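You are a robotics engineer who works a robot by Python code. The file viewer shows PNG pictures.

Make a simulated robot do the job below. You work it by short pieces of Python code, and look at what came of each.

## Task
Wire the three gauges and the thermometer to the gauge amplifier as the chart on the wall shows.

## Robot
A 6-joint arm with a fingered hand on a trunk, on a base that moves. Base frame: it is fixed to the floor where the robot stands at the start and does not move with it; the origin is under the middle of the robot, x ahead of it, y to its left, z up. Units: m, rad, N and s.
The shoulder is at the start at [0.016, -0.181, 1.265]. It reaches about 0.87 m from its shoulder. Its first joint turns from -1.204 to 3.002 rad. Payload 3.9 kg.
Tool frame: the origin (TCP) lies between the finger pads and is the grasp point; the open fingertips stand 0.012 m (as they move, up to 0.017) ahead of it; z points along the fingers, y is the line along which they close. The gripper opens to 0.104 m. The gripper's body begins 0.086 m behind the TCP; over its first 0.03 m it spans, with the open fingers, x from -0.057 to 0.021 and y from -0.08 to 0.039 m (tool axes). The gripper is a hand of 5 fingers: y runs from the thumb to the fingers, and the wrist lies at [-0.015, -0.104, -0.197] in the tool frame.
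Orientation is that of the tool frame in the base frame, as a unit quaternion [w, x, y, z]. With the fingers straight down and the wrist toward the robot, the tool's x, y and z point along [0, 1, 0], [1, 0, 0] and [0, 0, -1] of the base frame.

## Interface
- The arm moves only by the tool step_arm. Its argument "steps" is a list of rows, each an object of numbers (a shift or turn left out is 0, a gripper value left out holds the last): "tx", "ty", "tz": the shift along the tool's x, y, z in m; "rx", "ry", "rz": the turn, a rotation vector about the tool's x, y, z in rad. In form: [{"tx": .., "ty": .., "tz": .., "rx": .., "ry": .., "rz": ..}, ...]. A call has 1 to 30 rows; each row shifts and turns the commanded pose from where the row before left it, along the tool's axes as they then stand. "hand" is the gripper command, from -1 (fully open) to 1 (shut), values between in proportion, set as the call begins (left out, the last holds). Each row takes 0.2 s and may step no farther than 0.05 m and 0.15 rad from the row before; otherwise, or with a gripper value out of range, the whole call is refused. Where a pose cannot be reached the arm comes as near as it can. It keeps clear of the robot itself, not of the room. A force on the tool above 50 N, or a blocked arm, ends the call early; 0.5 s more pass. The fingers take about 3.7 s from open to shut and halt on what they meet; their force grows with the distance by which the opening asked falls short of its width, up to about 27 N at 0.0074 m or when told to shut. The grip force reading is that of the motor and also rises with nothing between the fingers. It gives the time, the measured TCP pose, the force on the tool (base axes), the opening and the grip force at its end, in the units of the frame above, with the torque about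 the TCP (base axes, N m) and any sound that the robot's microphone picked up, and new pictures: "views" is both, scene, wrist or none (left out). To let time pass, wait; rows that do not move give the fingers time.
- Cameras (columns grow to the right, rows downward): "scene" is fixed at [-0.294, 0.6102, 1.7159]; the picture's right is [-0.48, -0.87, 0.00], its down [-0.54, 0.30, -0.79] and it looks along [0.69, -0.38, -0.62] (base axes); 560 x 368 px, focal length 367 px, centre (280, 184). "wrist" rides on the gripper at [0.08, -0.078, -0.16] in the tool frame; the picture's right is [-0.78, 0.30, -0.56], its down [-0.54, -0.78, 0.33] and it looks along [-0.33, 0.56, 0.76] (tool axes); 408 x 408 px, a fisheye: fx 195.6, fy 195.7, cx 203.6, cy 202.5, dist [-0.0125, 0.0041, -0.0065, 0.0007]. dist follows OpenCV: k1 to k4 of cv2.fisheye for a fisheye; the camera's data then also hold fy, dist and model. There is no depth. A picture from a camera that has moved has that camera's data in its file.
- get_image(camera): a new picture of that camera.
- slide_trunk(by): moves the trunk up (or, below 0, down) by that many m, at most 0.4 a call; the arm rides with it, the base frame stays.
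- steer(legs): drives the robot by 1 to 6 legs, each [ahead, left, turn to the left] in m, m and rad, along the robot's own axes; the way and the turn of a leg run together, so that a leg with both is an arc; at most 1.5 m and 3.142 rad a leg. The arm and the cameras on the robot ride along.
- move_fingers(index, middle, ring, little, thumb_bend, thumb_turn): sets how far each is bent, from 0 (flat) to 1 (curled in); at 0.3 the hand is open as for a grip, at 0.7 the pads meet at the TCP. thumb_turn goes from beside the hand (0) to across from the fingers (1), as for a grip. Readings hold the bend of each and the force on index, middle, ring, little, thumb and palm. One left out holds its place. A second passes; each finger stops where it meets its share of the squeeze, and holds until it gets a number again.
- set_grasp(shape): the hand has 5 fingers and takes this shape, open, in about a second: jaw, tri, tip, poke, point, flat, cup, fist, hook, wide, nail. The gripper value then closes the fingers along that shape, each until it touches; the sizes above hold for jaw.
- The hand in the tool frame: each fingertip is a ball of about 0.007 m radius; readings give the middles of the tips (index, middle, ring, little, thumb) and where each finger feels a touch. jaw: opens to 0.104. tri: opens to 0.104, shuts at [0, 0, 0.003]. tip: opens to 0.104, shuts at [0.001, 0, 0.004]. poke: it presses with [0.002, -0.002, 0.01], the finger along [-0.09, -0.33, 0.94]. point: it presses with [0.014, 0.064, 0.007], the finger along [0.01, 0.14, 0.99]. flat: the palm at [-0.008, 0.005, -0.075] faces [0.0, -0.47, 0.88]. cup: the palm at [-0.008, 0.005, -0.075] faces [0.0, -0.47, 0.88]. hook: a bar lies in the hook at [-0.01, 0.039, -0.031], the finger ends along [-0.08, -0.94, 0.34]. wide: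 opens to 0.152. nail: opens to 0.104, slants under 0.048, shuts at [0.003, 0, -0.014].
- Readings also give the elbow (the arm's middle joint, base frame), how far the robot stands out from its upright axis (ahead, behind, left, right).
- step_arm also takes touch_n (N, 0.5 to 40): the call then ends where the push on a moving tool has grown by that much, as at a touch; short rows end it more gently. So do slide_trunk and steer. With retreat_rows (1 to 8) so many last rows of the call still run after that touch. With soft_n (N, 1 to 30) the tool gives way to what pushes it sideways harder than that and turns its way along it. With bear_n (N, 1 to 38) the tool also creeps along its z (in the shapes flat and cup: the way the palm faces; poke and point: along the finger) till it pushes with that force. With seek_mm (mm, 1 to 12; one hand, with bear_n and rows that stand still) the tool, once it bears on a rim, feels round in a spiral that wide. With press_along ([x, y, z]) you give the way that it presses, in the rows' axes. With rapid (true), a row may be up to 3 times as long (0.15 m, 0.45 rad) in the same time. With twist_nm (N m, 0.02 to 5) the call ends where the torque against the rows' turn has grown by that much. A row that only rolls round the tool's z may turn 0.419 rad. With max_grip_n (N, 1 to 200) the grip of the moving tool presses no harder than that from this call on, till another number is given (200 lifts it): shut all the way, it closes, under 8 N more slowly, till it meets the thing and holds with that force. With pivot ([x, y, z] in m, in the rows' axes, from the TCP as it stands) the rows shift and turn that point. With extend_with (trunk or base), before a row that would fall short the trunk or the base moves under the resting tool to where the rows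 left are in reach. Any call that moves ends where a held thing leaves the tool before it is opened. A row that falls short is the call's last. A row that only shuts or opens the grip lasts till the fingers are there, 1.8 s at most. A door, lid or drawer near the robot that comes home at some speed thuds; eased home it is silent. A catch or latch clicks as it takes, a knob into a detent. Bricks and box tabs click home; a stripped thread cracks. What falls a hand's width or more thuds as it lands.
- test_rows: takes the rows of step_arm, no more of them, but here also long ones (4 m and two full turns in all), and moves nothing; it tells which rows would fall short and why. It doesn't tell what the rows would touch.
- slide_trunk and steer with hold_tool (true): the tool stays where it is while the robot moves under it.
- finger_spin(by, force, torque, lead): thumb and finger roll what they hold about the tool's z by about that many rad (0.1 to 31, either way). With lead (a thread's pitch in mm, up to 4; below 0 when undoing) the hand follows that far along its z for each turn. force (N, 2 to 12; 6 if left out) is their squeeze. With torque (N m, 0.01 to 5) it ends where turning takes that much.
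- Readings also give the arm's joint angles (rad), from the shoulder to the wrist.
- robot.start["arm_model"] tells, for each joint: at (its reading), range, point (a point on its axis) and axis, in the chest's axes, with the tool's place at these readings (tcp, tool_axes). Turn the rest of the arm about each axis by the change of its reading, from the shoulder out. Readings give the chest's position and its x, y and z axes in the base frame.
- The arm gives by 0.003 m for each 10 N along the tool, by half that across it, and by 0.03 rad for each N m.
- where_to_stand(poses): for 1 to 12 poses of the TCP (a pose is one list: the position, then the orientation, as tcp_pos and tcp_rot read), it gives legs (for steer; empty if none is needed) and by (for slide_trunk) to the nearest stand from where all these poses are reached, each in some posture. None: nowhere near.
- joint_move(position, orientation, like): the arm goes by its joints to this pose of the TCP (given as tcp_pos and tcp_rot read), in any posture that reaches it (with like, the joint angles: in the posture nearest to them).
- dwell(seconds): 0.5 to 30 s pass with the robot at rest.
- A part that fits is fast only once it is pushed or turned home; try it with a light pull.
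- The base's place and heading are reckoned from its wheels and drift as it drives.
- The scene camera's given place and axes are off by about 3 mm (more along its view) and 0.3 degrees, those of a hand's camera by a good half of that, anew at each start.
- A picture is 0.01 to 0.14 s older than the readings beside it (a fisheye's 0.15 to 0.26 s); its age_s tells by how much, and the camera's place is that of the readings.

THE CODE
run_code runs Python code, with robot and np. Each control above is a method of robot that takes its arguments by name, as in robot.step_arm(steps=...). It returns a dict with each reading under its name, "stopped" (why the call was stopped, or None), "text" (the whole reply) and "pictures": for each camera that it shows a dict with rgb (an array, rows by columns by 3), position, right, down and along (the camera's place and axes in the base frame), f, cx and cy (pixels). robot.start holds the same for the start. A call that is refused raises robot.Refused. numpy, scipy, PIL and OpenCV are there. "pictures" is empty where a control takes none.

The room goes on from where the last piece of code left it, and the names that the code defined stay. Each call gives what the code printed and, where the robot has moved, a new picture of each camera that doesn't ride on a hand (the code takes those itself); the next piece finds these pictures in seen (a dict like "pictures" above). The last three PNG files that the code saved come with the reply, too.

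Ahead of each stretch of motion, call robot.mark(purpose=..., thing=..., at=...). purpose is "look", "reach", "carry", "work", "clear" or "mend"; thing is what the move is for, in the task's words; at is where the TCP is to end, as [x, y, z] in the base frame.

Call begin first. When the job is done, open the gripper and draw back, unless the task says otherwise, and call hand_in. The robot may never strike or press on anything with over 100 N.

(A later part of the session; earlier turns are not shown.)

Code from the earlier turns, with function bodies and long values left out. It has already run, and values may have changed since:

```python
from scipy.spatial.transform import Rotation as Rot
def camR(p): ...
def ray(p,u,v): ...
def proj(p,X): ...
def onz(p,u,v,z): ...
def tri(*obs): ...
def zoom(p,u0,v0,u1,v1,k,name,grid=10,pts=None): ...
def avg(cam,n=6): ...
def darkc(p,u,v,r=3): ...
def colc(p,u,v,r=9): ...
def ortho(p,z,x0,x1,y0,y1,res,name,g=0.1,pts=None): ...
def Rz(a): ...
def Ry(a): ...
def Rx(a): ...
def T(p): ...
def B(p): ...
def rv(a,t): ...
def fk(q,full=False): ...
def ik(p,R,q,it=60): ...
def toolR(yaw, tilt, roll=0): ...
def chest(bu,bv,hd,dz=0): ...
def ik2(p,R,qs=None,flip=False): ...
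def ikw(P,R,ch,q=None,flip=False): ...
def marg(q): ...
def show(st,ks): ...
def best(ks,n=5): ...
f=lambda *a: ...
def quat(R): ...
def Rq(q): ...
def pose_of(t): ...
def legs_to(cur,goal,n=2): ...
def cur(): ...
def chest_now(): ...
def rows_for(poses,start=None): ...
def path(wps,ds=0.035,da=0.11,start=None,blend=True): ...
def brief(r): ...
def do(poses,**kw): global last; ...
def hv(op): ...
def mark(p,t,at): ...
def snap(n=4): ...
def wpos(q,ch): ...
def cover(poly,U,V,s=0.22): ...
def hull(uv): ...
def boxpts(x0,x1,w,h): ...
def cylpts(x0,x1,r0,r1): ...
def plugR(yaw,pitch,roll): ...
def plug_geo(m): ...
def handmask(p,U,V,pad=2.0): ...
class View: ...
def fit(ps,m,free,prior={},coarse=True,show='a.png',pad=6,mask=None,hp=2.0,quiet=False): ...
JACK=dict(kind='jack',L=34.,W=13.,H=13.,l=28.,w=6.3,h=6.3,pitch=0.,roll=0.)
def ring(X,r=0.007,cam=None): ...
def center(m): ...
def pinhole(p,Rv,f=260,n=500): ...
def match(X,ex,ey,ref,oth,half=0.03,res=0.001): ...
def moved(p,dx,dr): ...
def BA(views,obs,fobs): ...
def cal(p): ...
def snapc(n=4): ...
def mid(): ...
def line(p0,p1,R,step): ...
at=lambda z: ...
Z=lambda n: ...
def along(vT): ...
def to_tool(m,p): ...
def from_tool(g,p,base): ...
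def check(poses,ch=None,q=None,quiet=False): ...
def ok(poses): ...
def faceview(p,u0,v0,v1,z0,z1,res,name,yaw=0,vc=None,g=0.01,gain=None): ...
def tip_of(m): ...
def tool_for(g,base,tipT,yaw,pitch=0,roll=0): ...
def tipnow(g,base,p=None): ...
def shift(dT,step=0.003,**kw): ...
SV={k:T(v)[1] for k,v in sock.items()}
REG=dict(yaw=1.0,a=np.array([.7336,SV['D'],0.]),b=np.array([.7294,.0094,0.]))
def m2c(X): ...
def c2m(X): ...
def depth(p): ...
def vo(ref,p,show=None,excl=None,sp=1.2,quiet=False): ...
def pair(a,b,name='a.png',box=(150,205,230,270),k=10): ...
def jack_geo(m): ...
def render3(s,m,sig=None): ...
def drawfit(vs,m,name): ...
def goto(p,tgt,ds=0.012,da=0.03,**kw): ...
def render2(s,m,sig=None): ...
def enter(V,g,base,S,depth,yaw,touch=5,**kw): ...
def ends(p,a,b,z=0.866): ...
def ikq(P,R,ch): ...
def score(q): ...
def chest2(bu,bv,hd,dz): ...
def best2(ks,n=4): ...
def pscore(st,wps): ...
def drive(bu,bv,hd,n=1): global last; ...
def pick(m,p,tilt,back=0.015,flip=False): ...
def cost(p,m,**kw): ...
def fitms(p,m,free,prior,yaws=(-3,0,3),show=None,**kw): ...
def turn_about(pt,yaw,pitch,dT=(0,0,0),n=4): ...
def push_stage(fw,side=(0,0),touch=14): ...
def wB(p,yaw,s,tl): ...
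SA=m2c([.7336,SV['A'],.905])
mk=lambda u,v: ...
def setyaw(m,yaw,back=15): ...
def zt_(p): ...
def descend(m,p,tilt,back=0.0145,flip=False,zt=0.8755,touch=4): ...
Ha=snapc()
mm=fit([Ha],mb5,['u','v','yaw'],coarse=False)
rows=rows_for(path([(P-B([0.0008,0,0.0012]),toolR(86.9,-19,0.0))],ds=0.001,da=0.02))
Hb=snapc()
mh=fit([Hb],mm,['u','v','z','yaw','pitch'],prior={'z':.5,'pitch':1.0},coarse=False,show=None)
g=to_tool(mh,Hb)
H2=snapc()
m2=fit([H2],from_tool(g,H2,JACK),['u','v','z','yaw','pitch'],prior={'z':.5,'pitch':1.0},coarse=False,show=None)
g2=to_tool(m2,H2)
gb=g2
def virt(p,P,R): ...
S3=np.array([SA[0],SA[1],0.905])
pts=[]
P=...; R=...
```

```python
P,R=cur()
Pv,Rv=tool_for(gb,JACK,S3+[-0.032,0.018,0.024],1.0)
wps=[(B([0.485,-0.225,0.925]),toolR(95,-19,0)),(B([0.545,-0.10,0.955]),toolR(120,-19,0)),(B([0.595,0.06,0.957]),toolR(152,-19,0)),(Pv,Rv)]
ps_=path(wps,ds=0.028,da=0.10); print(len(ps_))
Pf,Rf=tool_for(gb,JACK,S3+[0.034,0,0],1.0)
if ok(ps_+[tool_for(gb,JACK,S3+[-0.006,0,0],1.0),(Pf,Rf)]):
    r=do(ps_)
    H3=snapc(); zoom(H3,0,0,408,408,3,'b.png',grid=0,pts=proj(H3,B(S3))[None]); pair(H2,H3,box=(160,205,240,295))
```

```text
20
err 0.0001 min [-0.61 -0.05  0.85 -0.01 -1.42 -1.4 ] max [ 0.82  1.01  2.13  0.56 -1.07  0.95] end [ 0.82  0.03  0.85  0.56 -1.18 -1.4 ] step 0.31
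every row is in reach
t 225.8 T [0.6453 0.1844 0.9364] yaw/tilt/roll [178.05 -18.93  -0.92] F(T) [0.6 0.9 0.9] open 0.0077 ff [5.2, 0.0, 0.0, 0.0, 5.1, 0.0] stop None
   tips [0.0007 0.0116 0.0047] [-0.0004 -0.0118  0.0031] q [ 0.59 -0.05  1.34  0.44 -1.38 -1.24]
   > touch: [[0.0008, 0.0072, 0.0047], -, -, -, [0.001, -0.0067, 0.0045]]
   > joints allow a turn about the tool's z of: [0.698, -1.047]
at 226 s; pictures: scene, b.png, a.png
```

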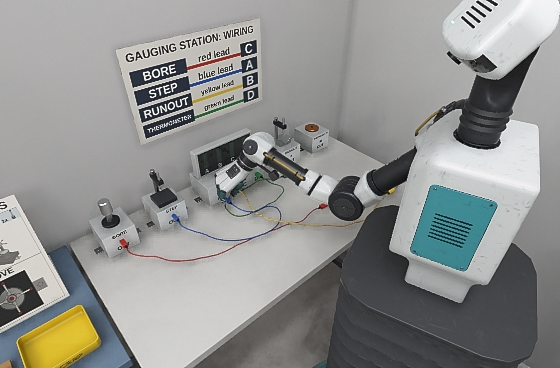

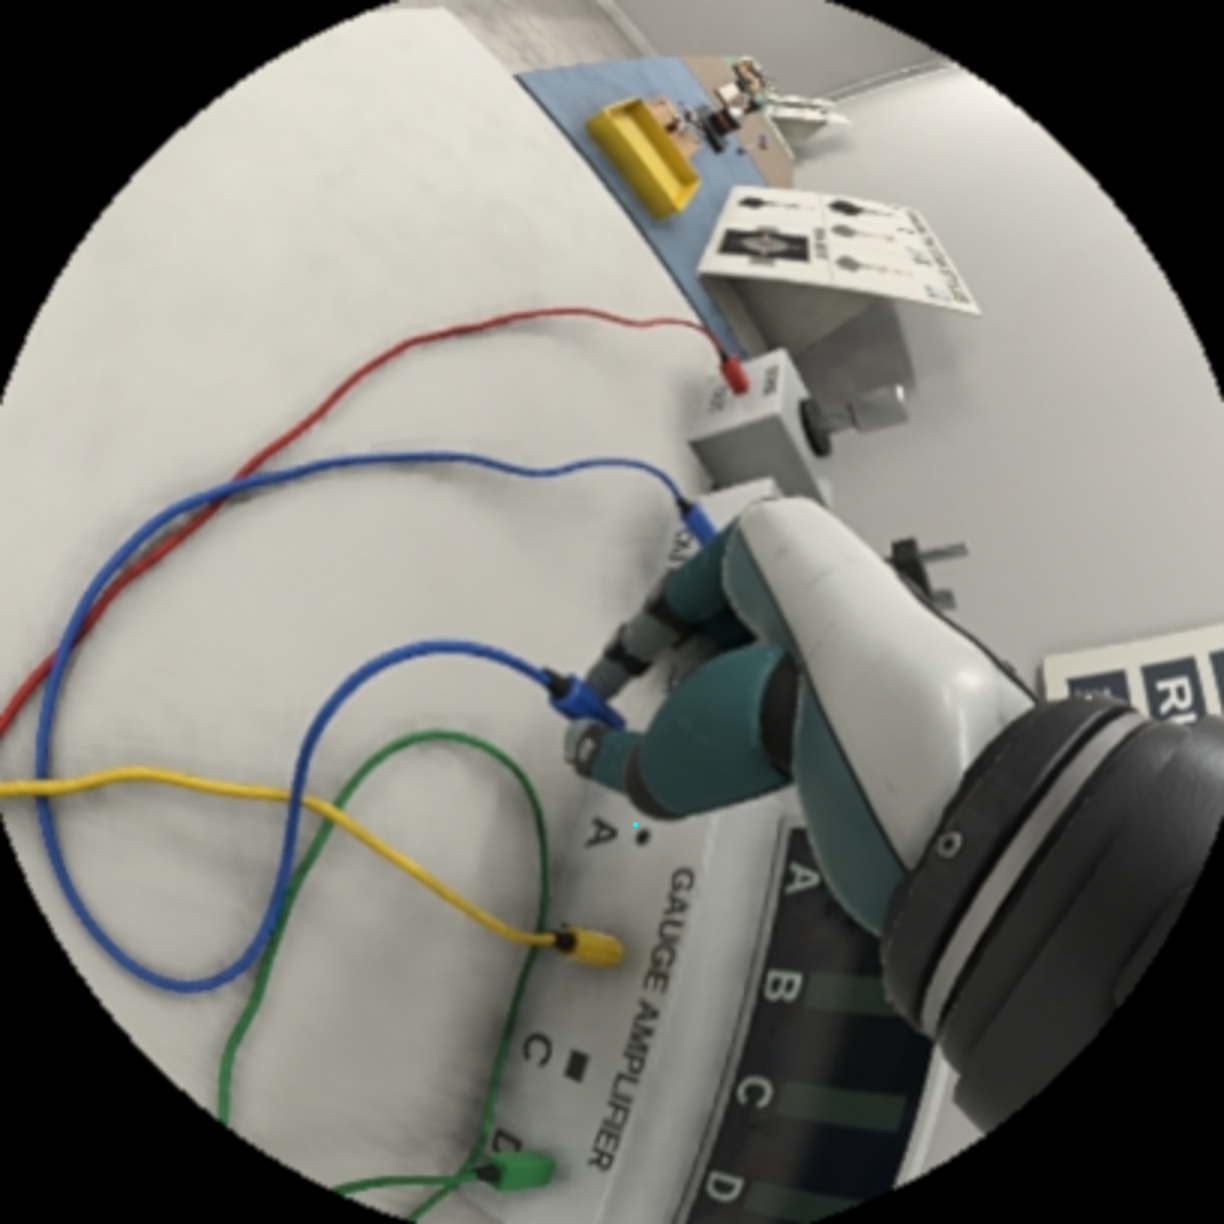

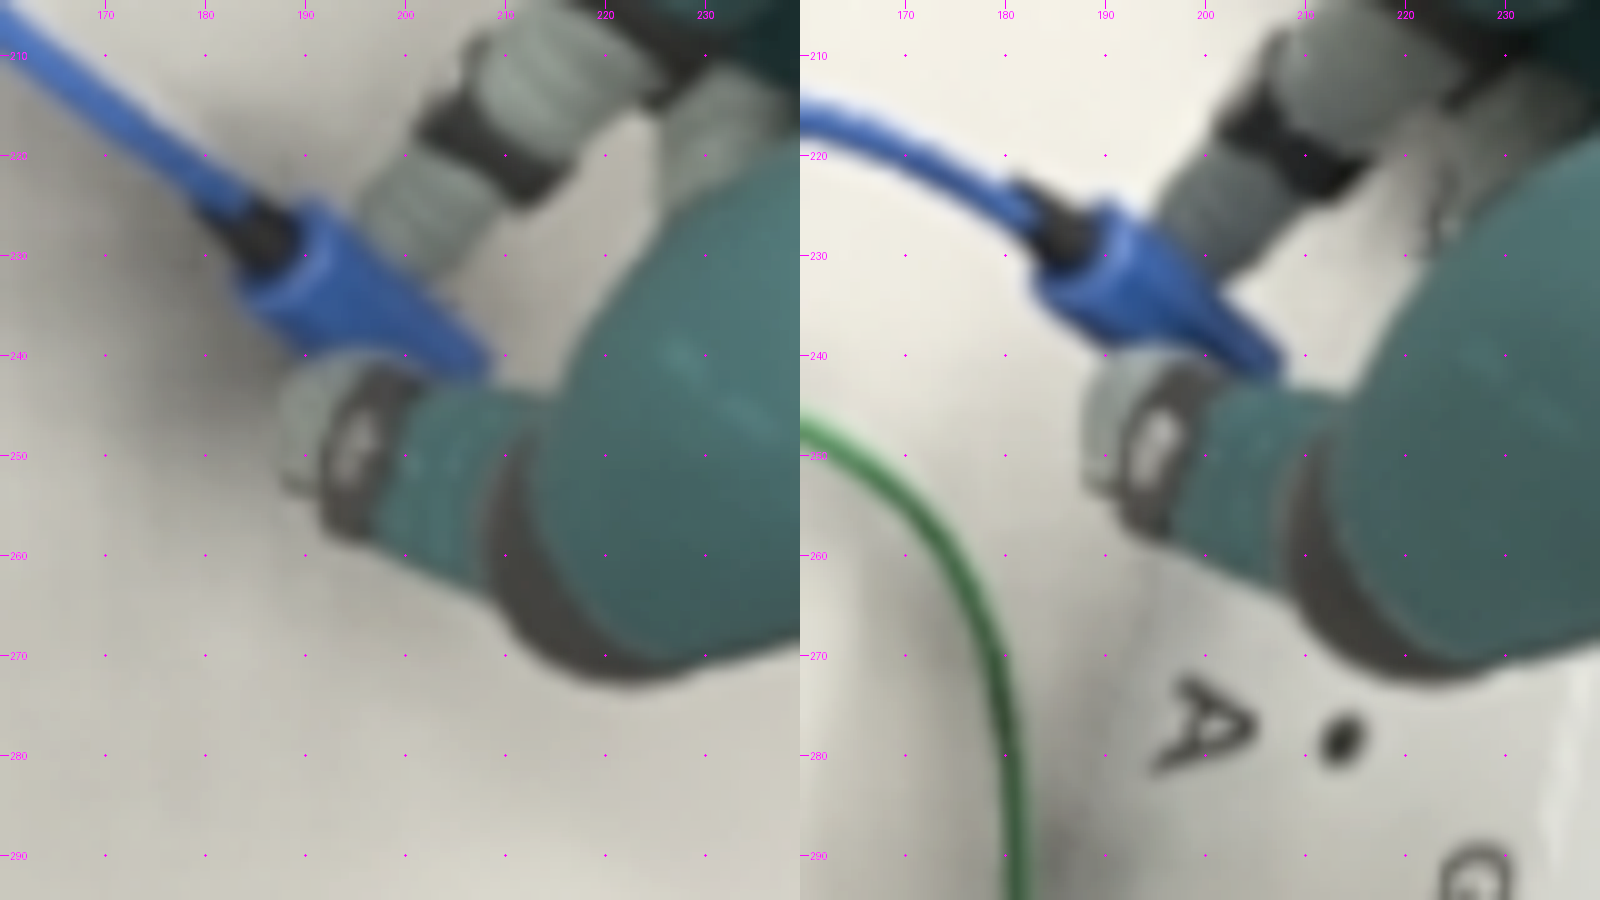

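```python
def blob(p,u,v,r=5):
    a=p['f32'].mean(2); 
    for it in range(3):
        U,V=np.meshgrid(np.arange(int(u)-r-2,int(u)+r+4),np.arange(int(v)-r-2,int(v)+r+4)); w=a[V,U]; d=np.hypot(U-u,V-v)
        bg=np.percentile(w[(d>r-1)&(d<r+1)],60); k=((bg-w)/bg-0.08).clip(0)*(d<r-0.5); u,v=(k*U).sum()/k.sum(),(k*V).sum()/k.sum()
    return np.array([u,v])
print(SV)
a_=blob(H3,213.5,278.5,5); c_=blob(H3,191.5,355,7); print(a_,c_)
for z in (0.903,0.905,0.907):
    A_=T(onz(H3,*a_,z)); C_=T(onz(H3,*c_,z)); d=A_-C_; print(z,A_,C_,np.linalg.norm(d),np.degrees(np.arctan2(-d[0],d[1])))
m3=fitms(H3,from_tool(gb,H3,JACK),['u','v','z','yaw','pitch'],{'z':.5,'pitch':1.0},show='a.png'); g3=to_tool(m3,H3); print(g3[0]-g3[1][:,0]*0.016,g3[1][:,0])
```

```text
{'BORE': np.float64(0.5100462224717), 'STEP': np.float64(0.33882355333320924), 'A': np.float64(0.15975458726906225), 'B': np.float64(0.105039118564247), 'C': np.float64(0.04943799751634913), 'D': np.float64(-0.006115343949424776), 'RUNOUT': np.float64(-0.18411192516152902), 'THERM': np.float64(-0.354907062257136)}
[213.7468 278.6719] [191.7649 354.7482]
0.903 [0.7325 0.1654 0.903 ] [0.734  0.0542 0.903 ] 0.11122469159939677 0.7628820019047609
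0.905 [0.7298 0.1647 0.905 ] [0.7313 0.0549 0.905 ] 0.10981803761883605 0.7628820019047888
0.907 [0.7271 0.164  0.907 ] [0.7285 0.0556 0.907 ] 0.10841138363827531 0.7628820019047003
[(np.float64(9.41), -0.4), (np.float64(9.41), -0.4), (np.float64(9.41), -0.4)]
{'u': 661.86, 'v': 184.35, 'z': 929.52, 'yaw': -0.37, 'pitch': 0.44}
[ 0.0021 -0.0002  0.0074] [-0.948   0.0229  0.3173]
at 226 s; pictures: a.png
```

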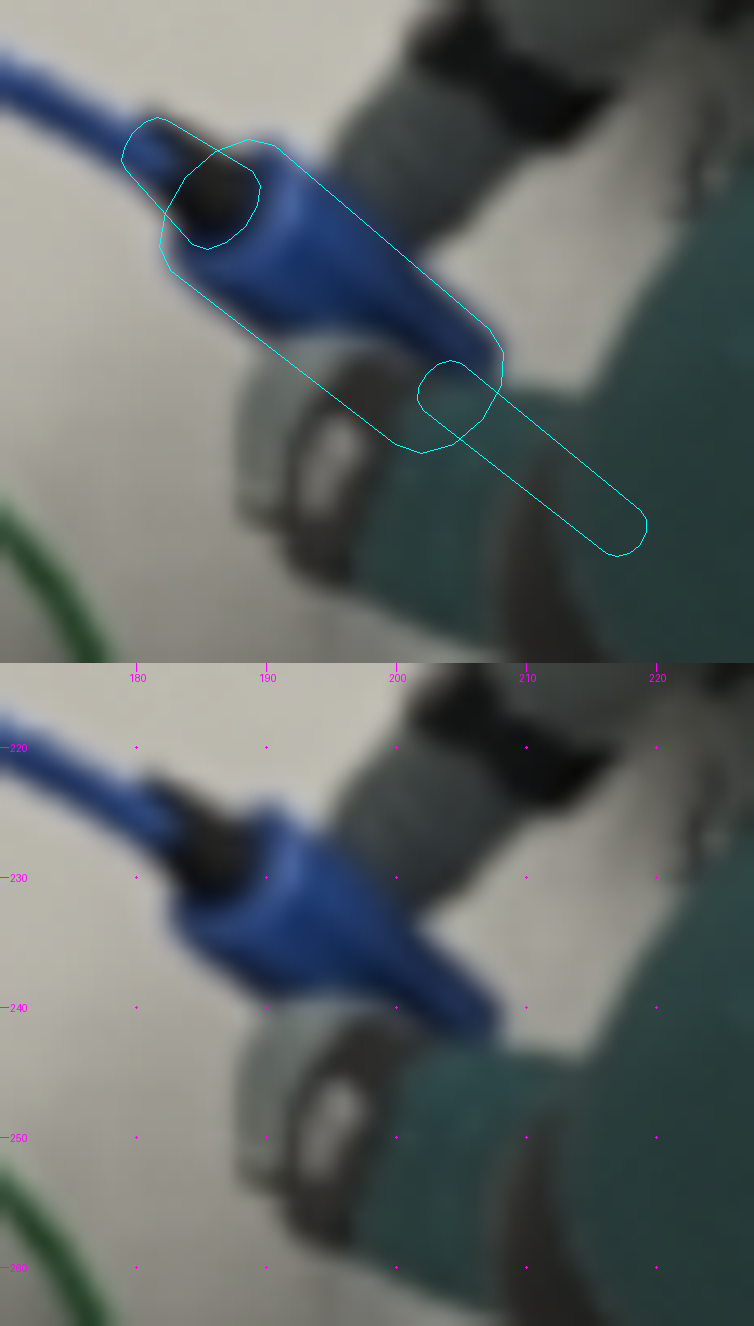

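```python
SA=T(onz(H3,*a_,0.9047)); SC=T(onz(H3,*c_,0.9047))
REG.update(yaw=0.85,a=np.array([0.7336,SV['A'],0]),b=np.array([SA[0],SA[1],0])); FY=0.85; nT=np.array([np.cos(np.radians(FY)),np.sin(np.radians(FY)),0])
def gavg(gs,w=None):
    w=np.ones(len(gs)) if w is None else np.array(w,float); w/=w.sum()
    return sum(wi*x[0] for wi,x in zip(w,gs)),Rot.from_matrix([x[1] for x in gs]).mean(w).as_matrix()
gb=gavg([g2,g3]); HA=H3
mark('carry','blue lead',tool_for(gb,JACK,SA+0.03*nT,FY)[0])
goto(H3,tool_for(gb,JACK,SA-0.006*nT,FY),ds=0.008,touch_n=5) if False else goto(H3,tool_for(gb,JACK,SA-0.006*nT,FY),ds=0.008)
H4=snapc(); V4=vo(H3,H4,show='b.png'); print('tip-S',np.round((tipnow(gb,JACK,V4)-SA)*1000,1),np.round((tipnow(gb,JACK,H4)-SA)*1000,1),np.round((tipnow(gb,JACK)-SA)*1000,1))
m4=fitms(H4,from_tool(gb,H4,JACK),['u','v','z','yaw','pitch'],{'z':.5,'pitch':1.0}); g4=to_tool(m4,H4); print(g4[0]-g4[1][:,0]*0.016,g4[1][:,0]); pair(H3,H4,box=(160,205,240,295))
```

```text
t 228.6 T [0.6743 0.1644 0.9118] yaw/tilt/roll [178.76 -18.63  -0.13] F(T) [ 1.  -0.8 -0.8] open 0.0069 ff [4.9, 0.1, 0.1, 0.0, 4.9, 0.0] stop None
   tips [-0.001   0.0116  0.0045] [ 0.0012 -0.0117  0.0022] q [ 0.66  0.01  1.14  0.52 -1.3  -1.32]
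   > touch: [[0.0006, 0.0082, 0.0063], -, -, -, [0.0006, -0.0058, 0.0047]]
   > joints allow a turn about the tool's z of: [1.047, -0.698]
vo [ 0.31 -1.   -0.48 -0.07 -0.04  0.07] sd [0.13 0.1  0.11 0.04 0.07 0.04] n 71 med px 0.44
tip-S [-7.9 -0.4 -0.1] [-8.2  0.5  0.3] [-9.   0.2 -0.7]
[(np.float64(10.98), -3.3), (np.float64(10.98), -3.2), (np.float64(10.99), -3.3)]
{'u': 691.36, 'v': 164.9, 'z': 905.09, 'yaw': -3.28, 'pitch': 0.54}
[0.0022 0.0011 0.0075] [-0.9497 -0.0366  0.3111]
at 229 s; pictures: scene, b.png, a.png
```

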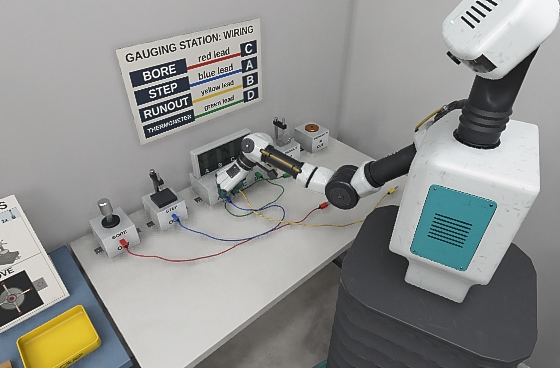

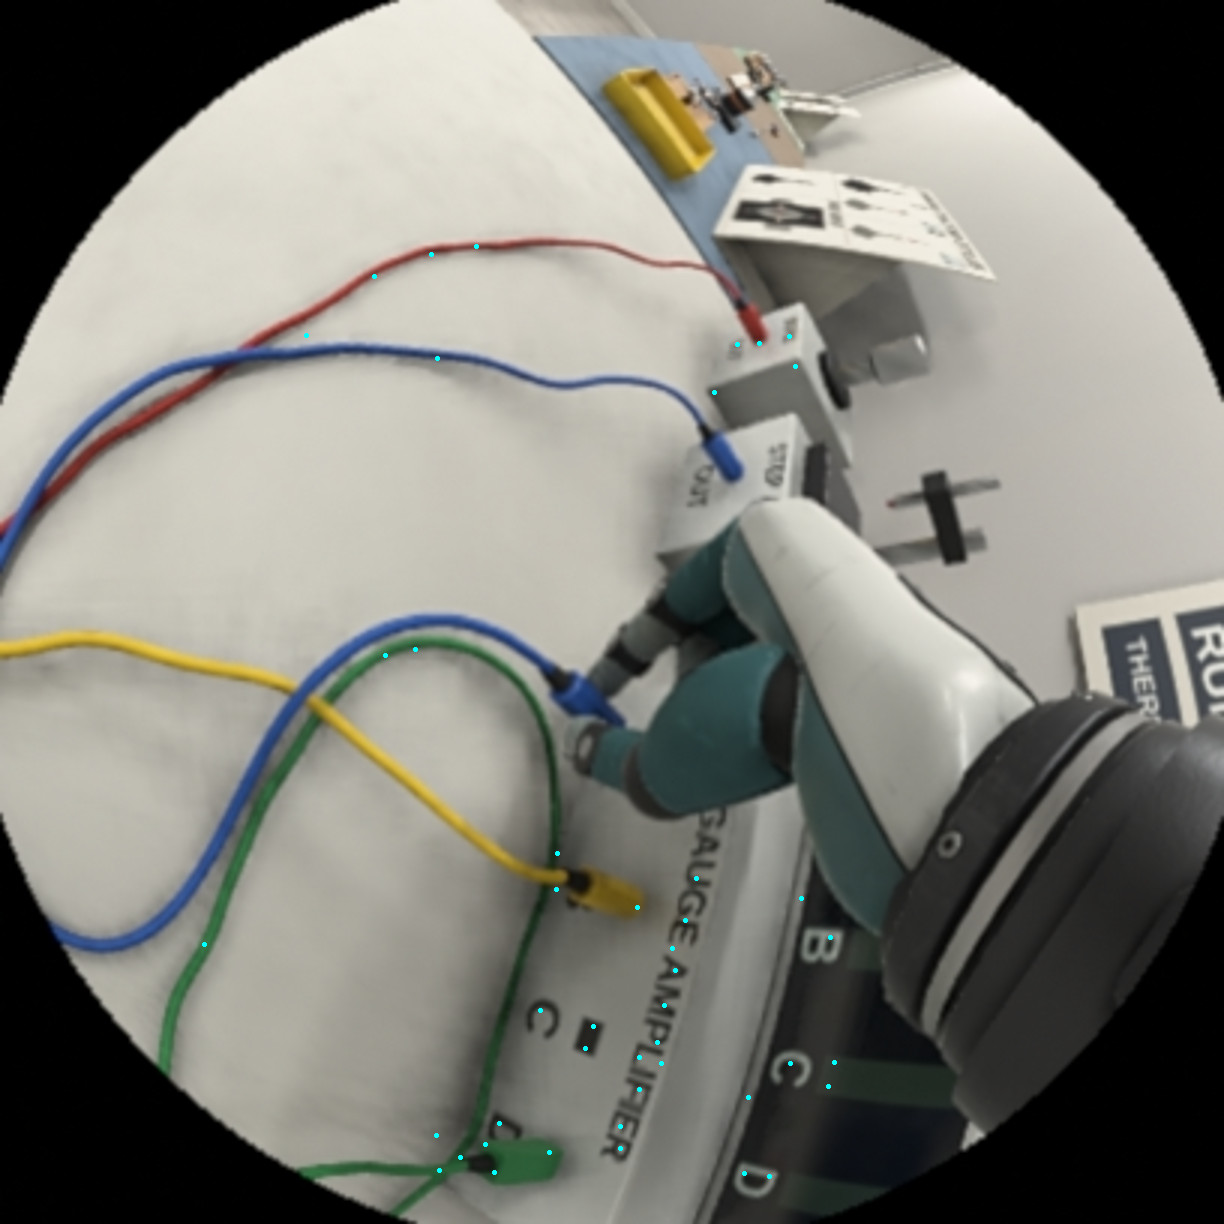

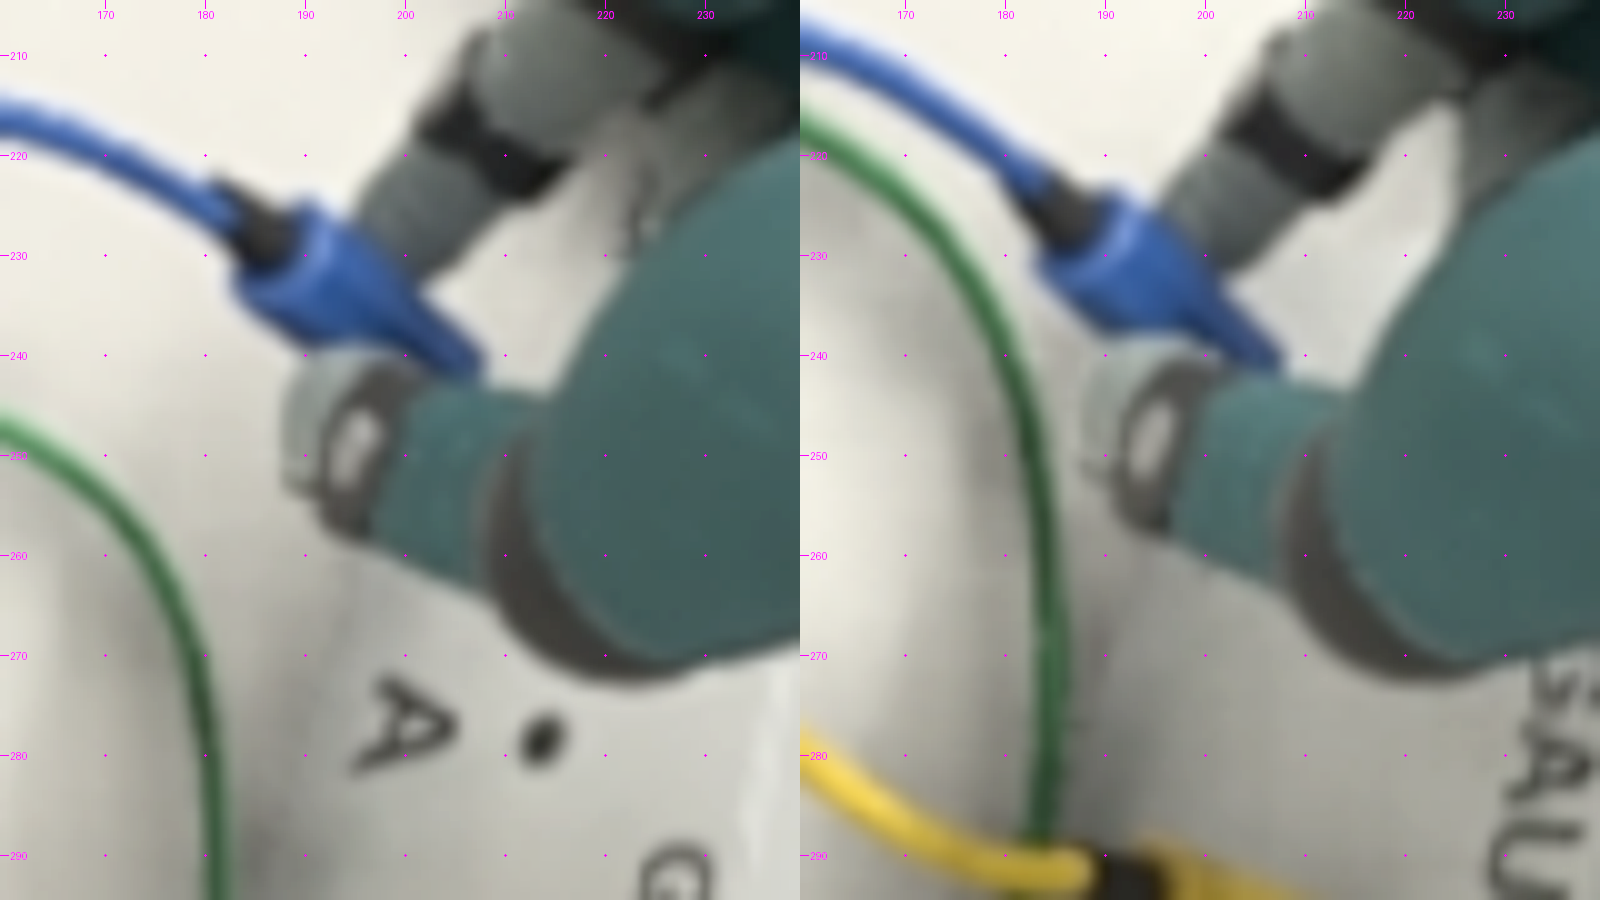

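```python
gb=gavg([g4,g3,g2],[.7,.15,.15])
mark('work','blue lead',tool_for(gb,JACK,SA+0.03*nT,FY)[0])
r=enter(V4,gb,JACK,SA+[0,0,0.0003],0.012,FY,touch=3)
def chk(ref,g,base,S,prev=None,box=(160,205,240,295),back=0.016):
    H=snapc(); V=vo(ref,H); fr=['u','v','z','yaw','pitch']+(['roll'] if base['kind']=='usb' else [])
    m=fitms(V,from_tool(g,V,base),fr,{'z':.5,'pitch':1.0,'roll':1.5}); gn=to_tool(m,V); print('in tool',gn[0]-gn[1][:,0]*back,gn[1][:,0])
    print('tip-S old g: vo',np.round((tipnow(g,base,V)-S)*1000,1),'read',np.round((tipnow(g,base,H)-S)*1000,1),'| new g',np.round((tipnow(gn,base,V)-S)*1000,1),'front-S',np.round(np.array([m['u'],m['v'],m['z']])-S*1000,1))
    if prev is not None: pair(prev,H,box=box)
    return H,V,gn
H5,V5,g5=chk(HA,gb,JACK,SA,H4)
```

```text
t 232.6 T [0.6942 0.1657 0.9127] yaw/tilt/roll [-178.45  -18.23   -0.19] F(T) [-2.1 -0.3  0. ] open 0.0069 ff [5.2, 0.1, 0.0, 0.1, 5.3, 0.0] stop None
   tips [0.0011 0.0116 0.0048] [ 0.0015 -0.0115  0.0035] q [ 0.77  0.04  0.96  0.58 -1.27 -1.42]
   > touch: [[0.0021, 0.007, 0.0065], -, -, -, [0.0014, -0.0076, 0.0051]]
   > joints allow a turn about the tool's z of: [1.571, -0.349]
vo [-1.1  -1.83  0.54 -0.05 -0.07  0.11] sd [0.16 0.1  0.12 0.04 0.07 0.05] n 67 med px 0.59
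[(np.float64(8.52), 0.8), (np.float64(8.52), 0.9), (np.float64(8.52), 0.9)]
{'u': 708.55, 'v': 163.66, 'z': 905.93, 'yaw': 0.84, 'pitch': 0.73}
in tool [0.003  0.0003 0.0074] [-0.9534 -0.0151  0.3014]
tip-S old g: vo [ 9.5 -0.2  1.2] read [10.6  1.5  0.6] | new g [ 8.6 -0.7  1.6] front-S [-21.7  -1.2   1.2]
at 233 s; pictures: scene, a.png
```

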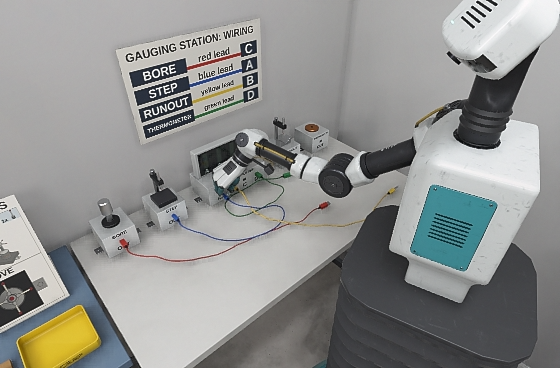

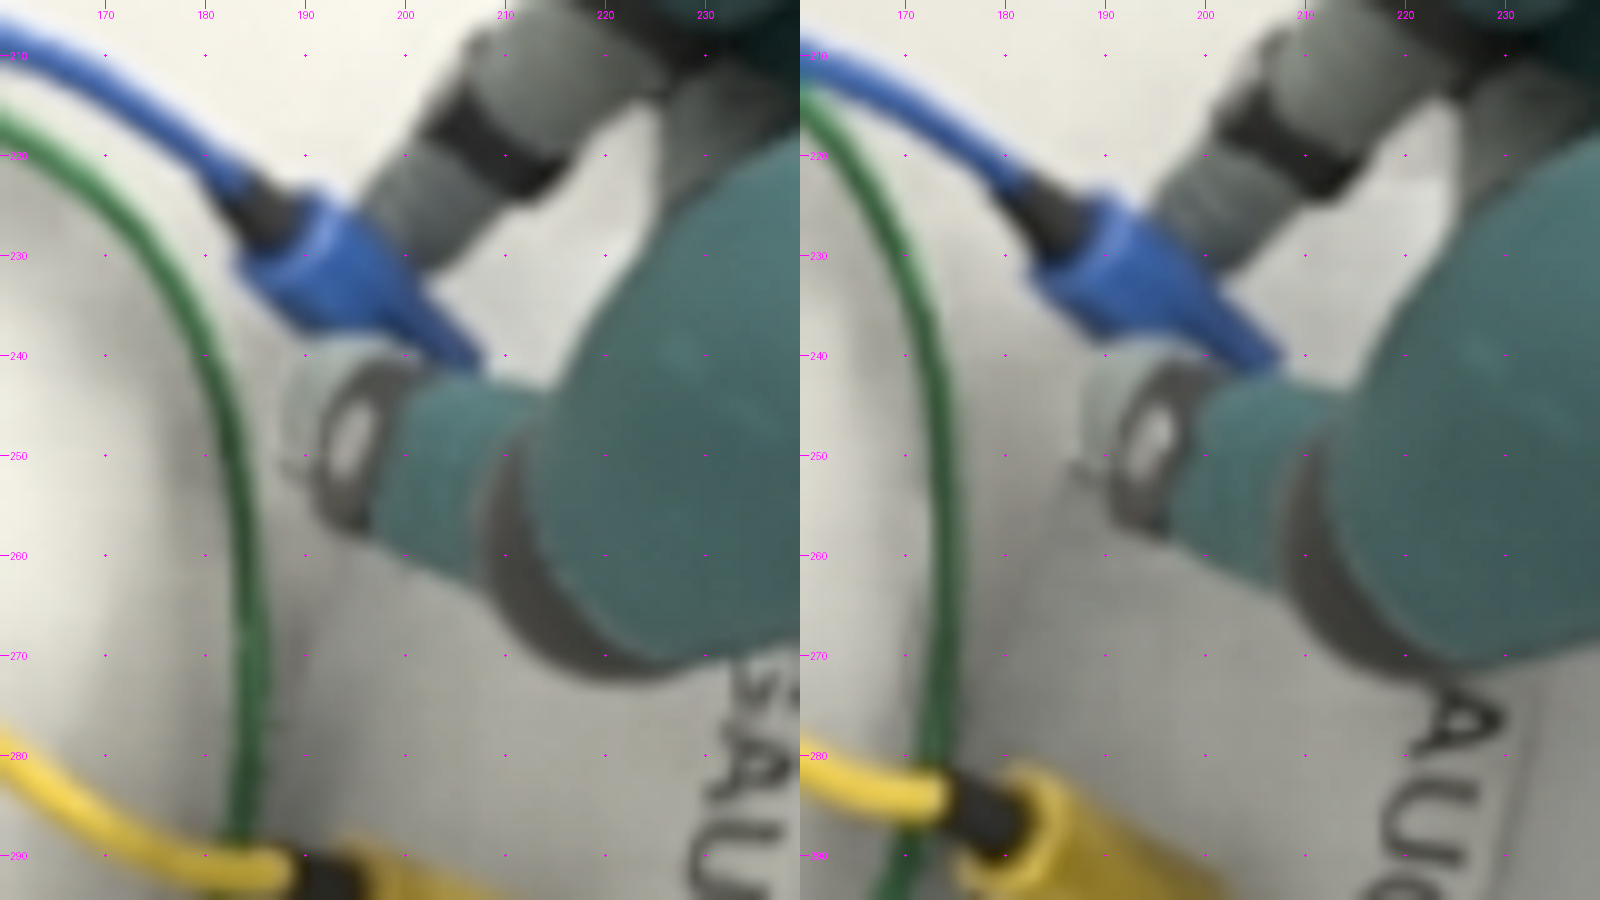

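```python
P,R=cur()
r=do(Z(1)+rows_for(line(P,P+B(nT)*0.010+B([0,0.0003,-0.0003]),R,0.0014))+Z(2),hand=1.0,max_grip_n=18,touch_n=9)
H6,V6,g6=chk(HA,g5,JACK,SA,H5)
```

```text
t 235.0 T [0.7023 0.1655 0.9144] yaw/tilt/roll [-178.43  -18.18   -0.78] F(T) [-6.2  0.1  2.1] open 0.0062 ff [15.4, 0.0, 0.0, 0.1, 16.4, 0.0] stop None
   tips [0.0016 0.0102 0.004 ] [ 0.0017 -0.0096  0.003 ] q [ 0.82  0.04  0.88  0.6  -1.24 -1.44]
   > mean force: [-5.77, -2.07, 1.74]
   > touch: [[0.0033, 0.0061, 0.0047], -, -, -, [0.0006, -0.0059, 0.0051]]
   > joints allow a turn about the tool's z of: [2.618, -0.175]
vo [-0.41 -1.56 -0.23 -0.14 -0.13  0.02] sd [0.18 0.1  0.12 0.05 0.07 0.05] n 62 med px 0.55
[(np.float64(7.97), -1.1), (np.float64(7.97), -1.2), (np.float64(7.97), -1.1)]
{'u': 714.89, 'v': 161.76, 'z': 906.86, 'yaw': -1.08, 'pitch': 1.48}
in tool [ 0.0056 -0.0016  0.0067] [-0.9563 -0.0486  0.2882]
tip-S old g: vo [17.6 -0.1  2.5] read [18.   1.5  2.6] | new g [15.  -3.6  2.9] front-S [-15.3  -3.1   2.2]
at 235 s; pictures: scene, a.png
```

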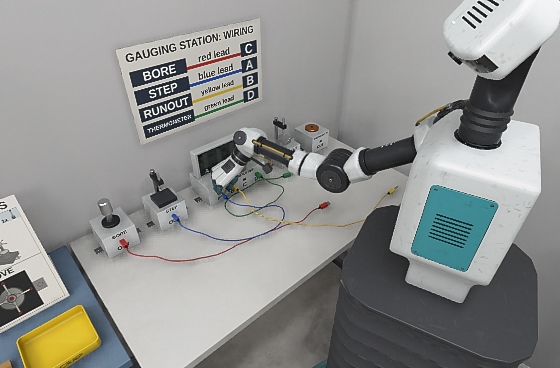

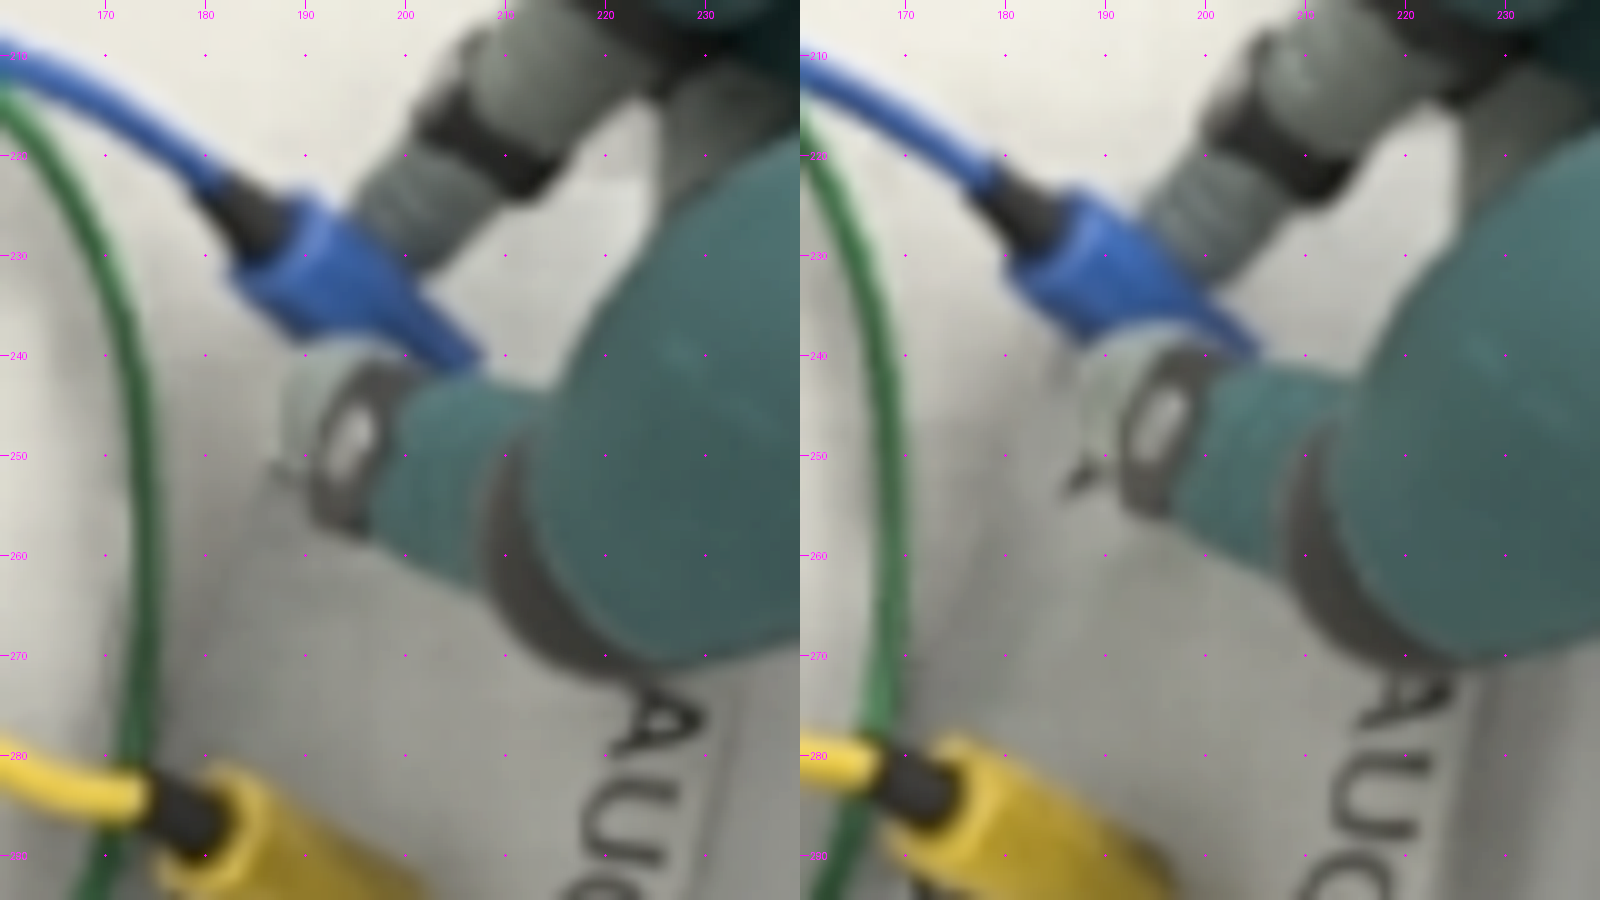

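```python
P,R=cur()
Rn=toolR(181,-20.5,0)
ps_=path([(P-B(nT)*0.0045+B([0,0.0,-0.0035]),Rn)],ds=0.002,da=0.02)
print(len(ps_))
r=do(Z(2)+rows_for(ps_),hand=hv(0.019),touch_n=8)
H7=snapc(); V7=vo(HA,H7); print(T(V7['tp']),T(H7['tp']))
m7=fitms(V7,dict(JACK,u=717,v=164.5,z=904.7,yaw=FY),['u','v','yaw'],{},show='b.png'); g7=to_tool(m7,V7); print(g7[0]-g7[1][:,0]*0.016,g7[1][:,0],SA); pair(H6,H7,box=(160,205,240,295))
```

```text
5
t 237.9 T [0.7001 0.1652 0.91  ] yaw/tilt/roll [-178.95  -20.76    0.03] F(T) [-0.1 -0.2  0. ] open 0.0191 ff [0.0, 0.1, 0.0, 0.1, 0.1, 0.1] stop None
   tips [-0.0001  0.0164  0.0042] [-0.0002 -0.0163  0.0029] q [ 0.76  0.03  0.97  0.56 -1.22 -1.43]
   > joints allow a turn about the tool's z of: [2.793, -0.349]
vo [-0.33 -2.55  0.08 -0.24  0.21  0.15] sd [0.17 0.1  0.12 0.05 0.07 0.05] n 65 med px 0.68
[0.7004 0.1625 0.9104] [0.7008 0.165  0.9103]
[(np.float64(8.3), 1.7), (np.float64(8.3), 1.8), (np.float64(8.3), 1.8)]
{'u': 715.98, 'v': 164.23, 'yaw': 1.72}
[0.0024 0.0013 0.0052] [-0.9363  0.0107  0.3511] [0.7302 0.1648 0.9047]
at 238 s; pictures: scene, b.png, a.png
```

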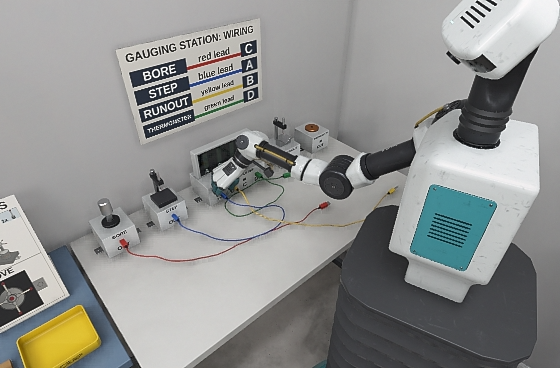

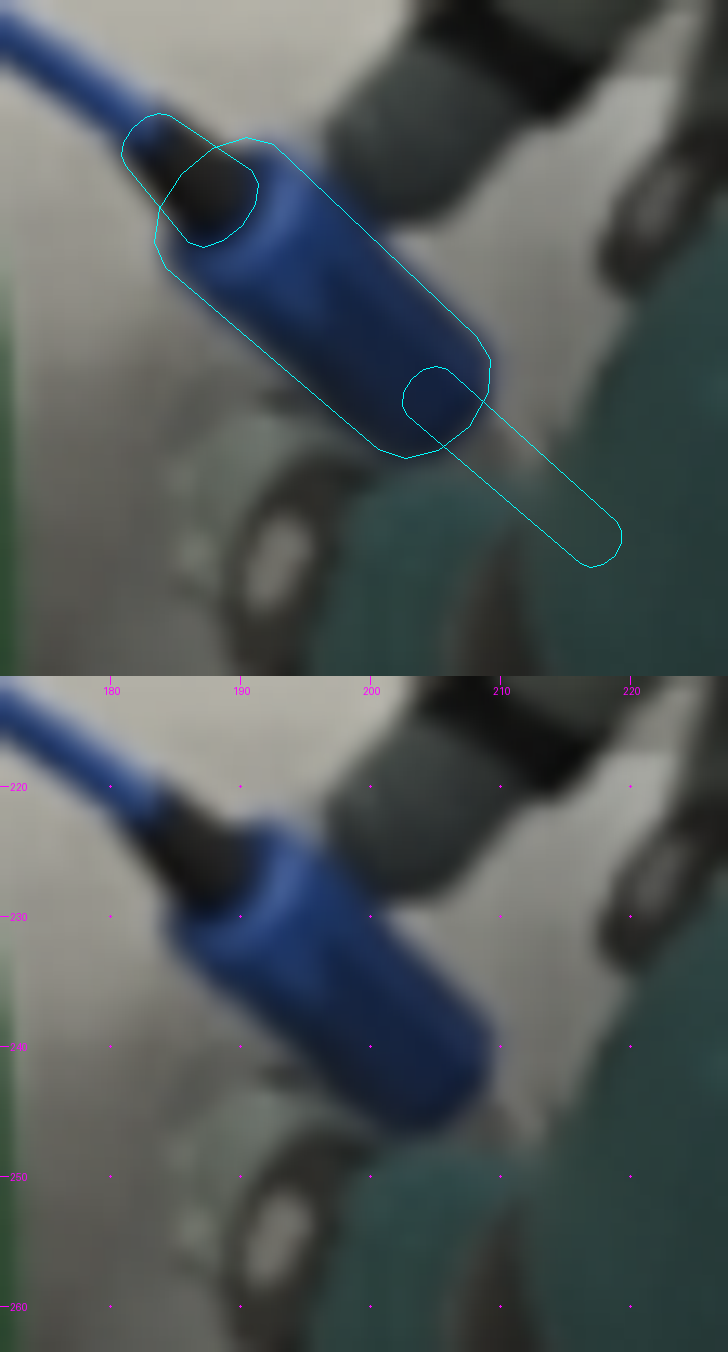

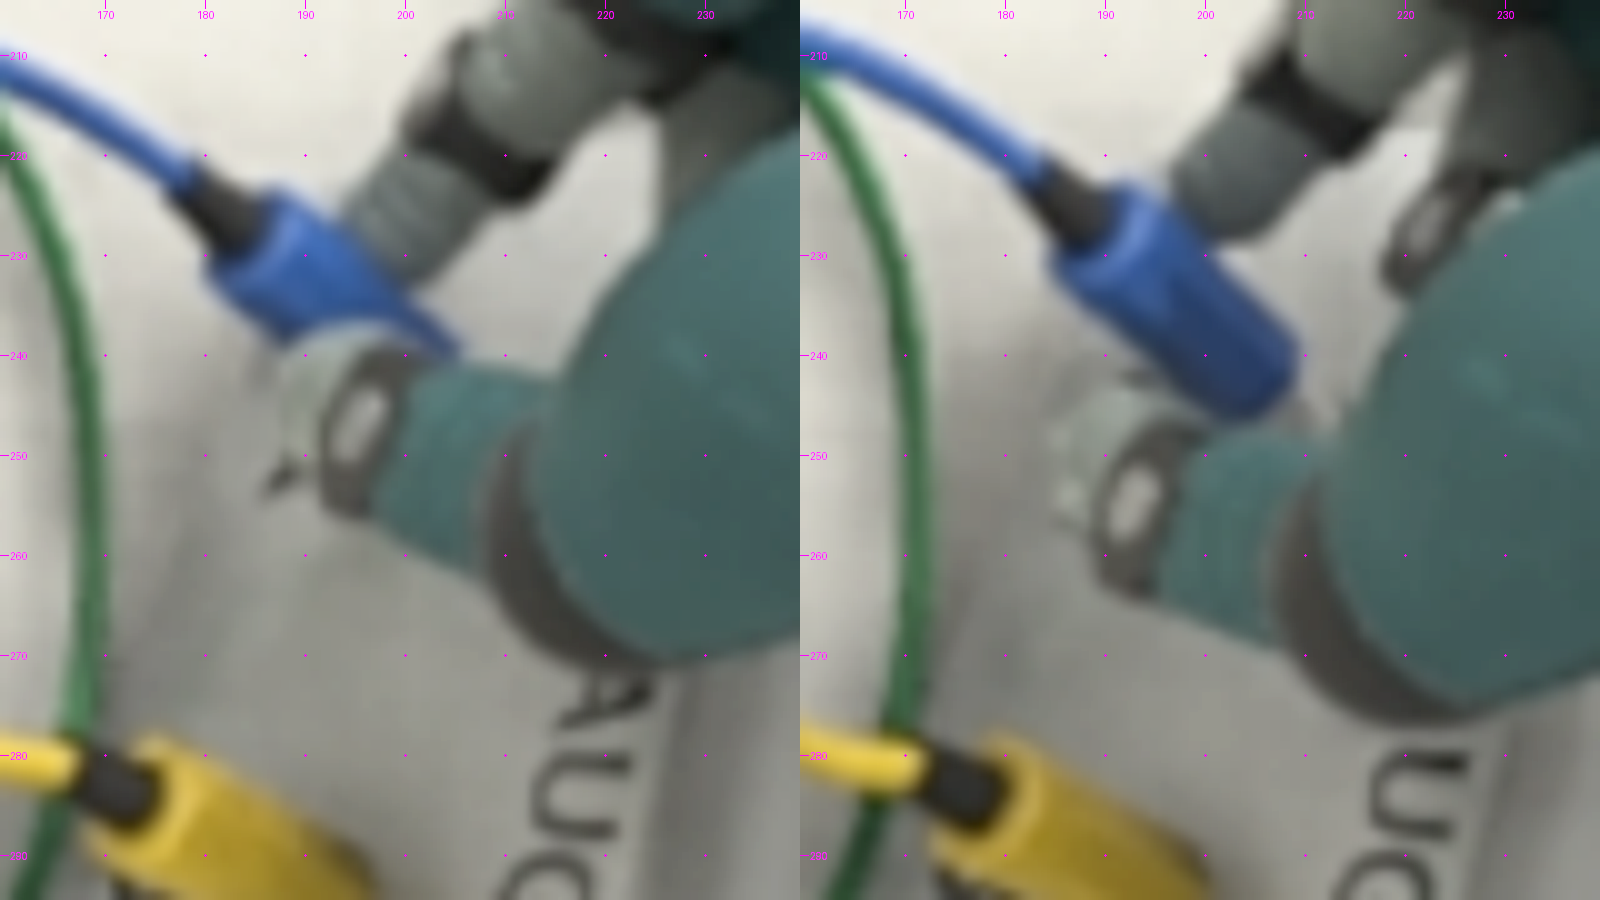

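```python
P,R=cur()
r=do(rows_for([(P+B([-0.0015,0.0015,-0.0009]),R)])+Z(5),hand=1.0,max_grip_n=18)
H8,V8,g8=chk(HA,g7,JACK,SA,H7)
```

```text
t 239.6 T [0.6987 0.1667 0.908 ] yaw/tilt/roll [-178.95  -20.76    0.03] F(T) [ 1.5 -1.1 -0.5] open 0.0089 ff [16.1, 0.0, 0.1, 0.1, 16.8, 0.0] stop None
   tips [0.0011 0.0095 0.0044] [ 0.     -0.0117  0.002 ] q [ 0.75  0.03  0.98  0.56 -1.22 -1.43]
   > mean force: [1.25, -0.28, 0.17]
   > touch: [[0.0006, 0.0063, 0.0039], -, -, -, [-0.0011, -0.0066, 0.0032]]
   > joints allow a turn about the tool's z of: [1.745, -0.349]
vo [ 0.27 -2.36  0.8  -0.05 -0.06  0.02] sd [0.16 0.09 0.12 0.05 0.07 0.05] n 66 med px 0.63
[(np.float64(9.22), 0.4), (np.float64(9.22), 0.3), (np.float64(9.23), 0.6)]
{'u': 717.08, 'v': 164.57, 'z': 904.12, 'yaw': 0.4, 'pitch': 1.07}
in tool [0.0005 0.0004 0.0061] [-0.9411 -0.0103  0.3381]
tip-S old g: vo [15.   1.8 -0.5] read [14.7  4.1 -1.3] | new g [17.2 -0.  -0. ] front-S [-13.1  -0.2  -0.6]
at 240 s; pictures: scene, a.png
```

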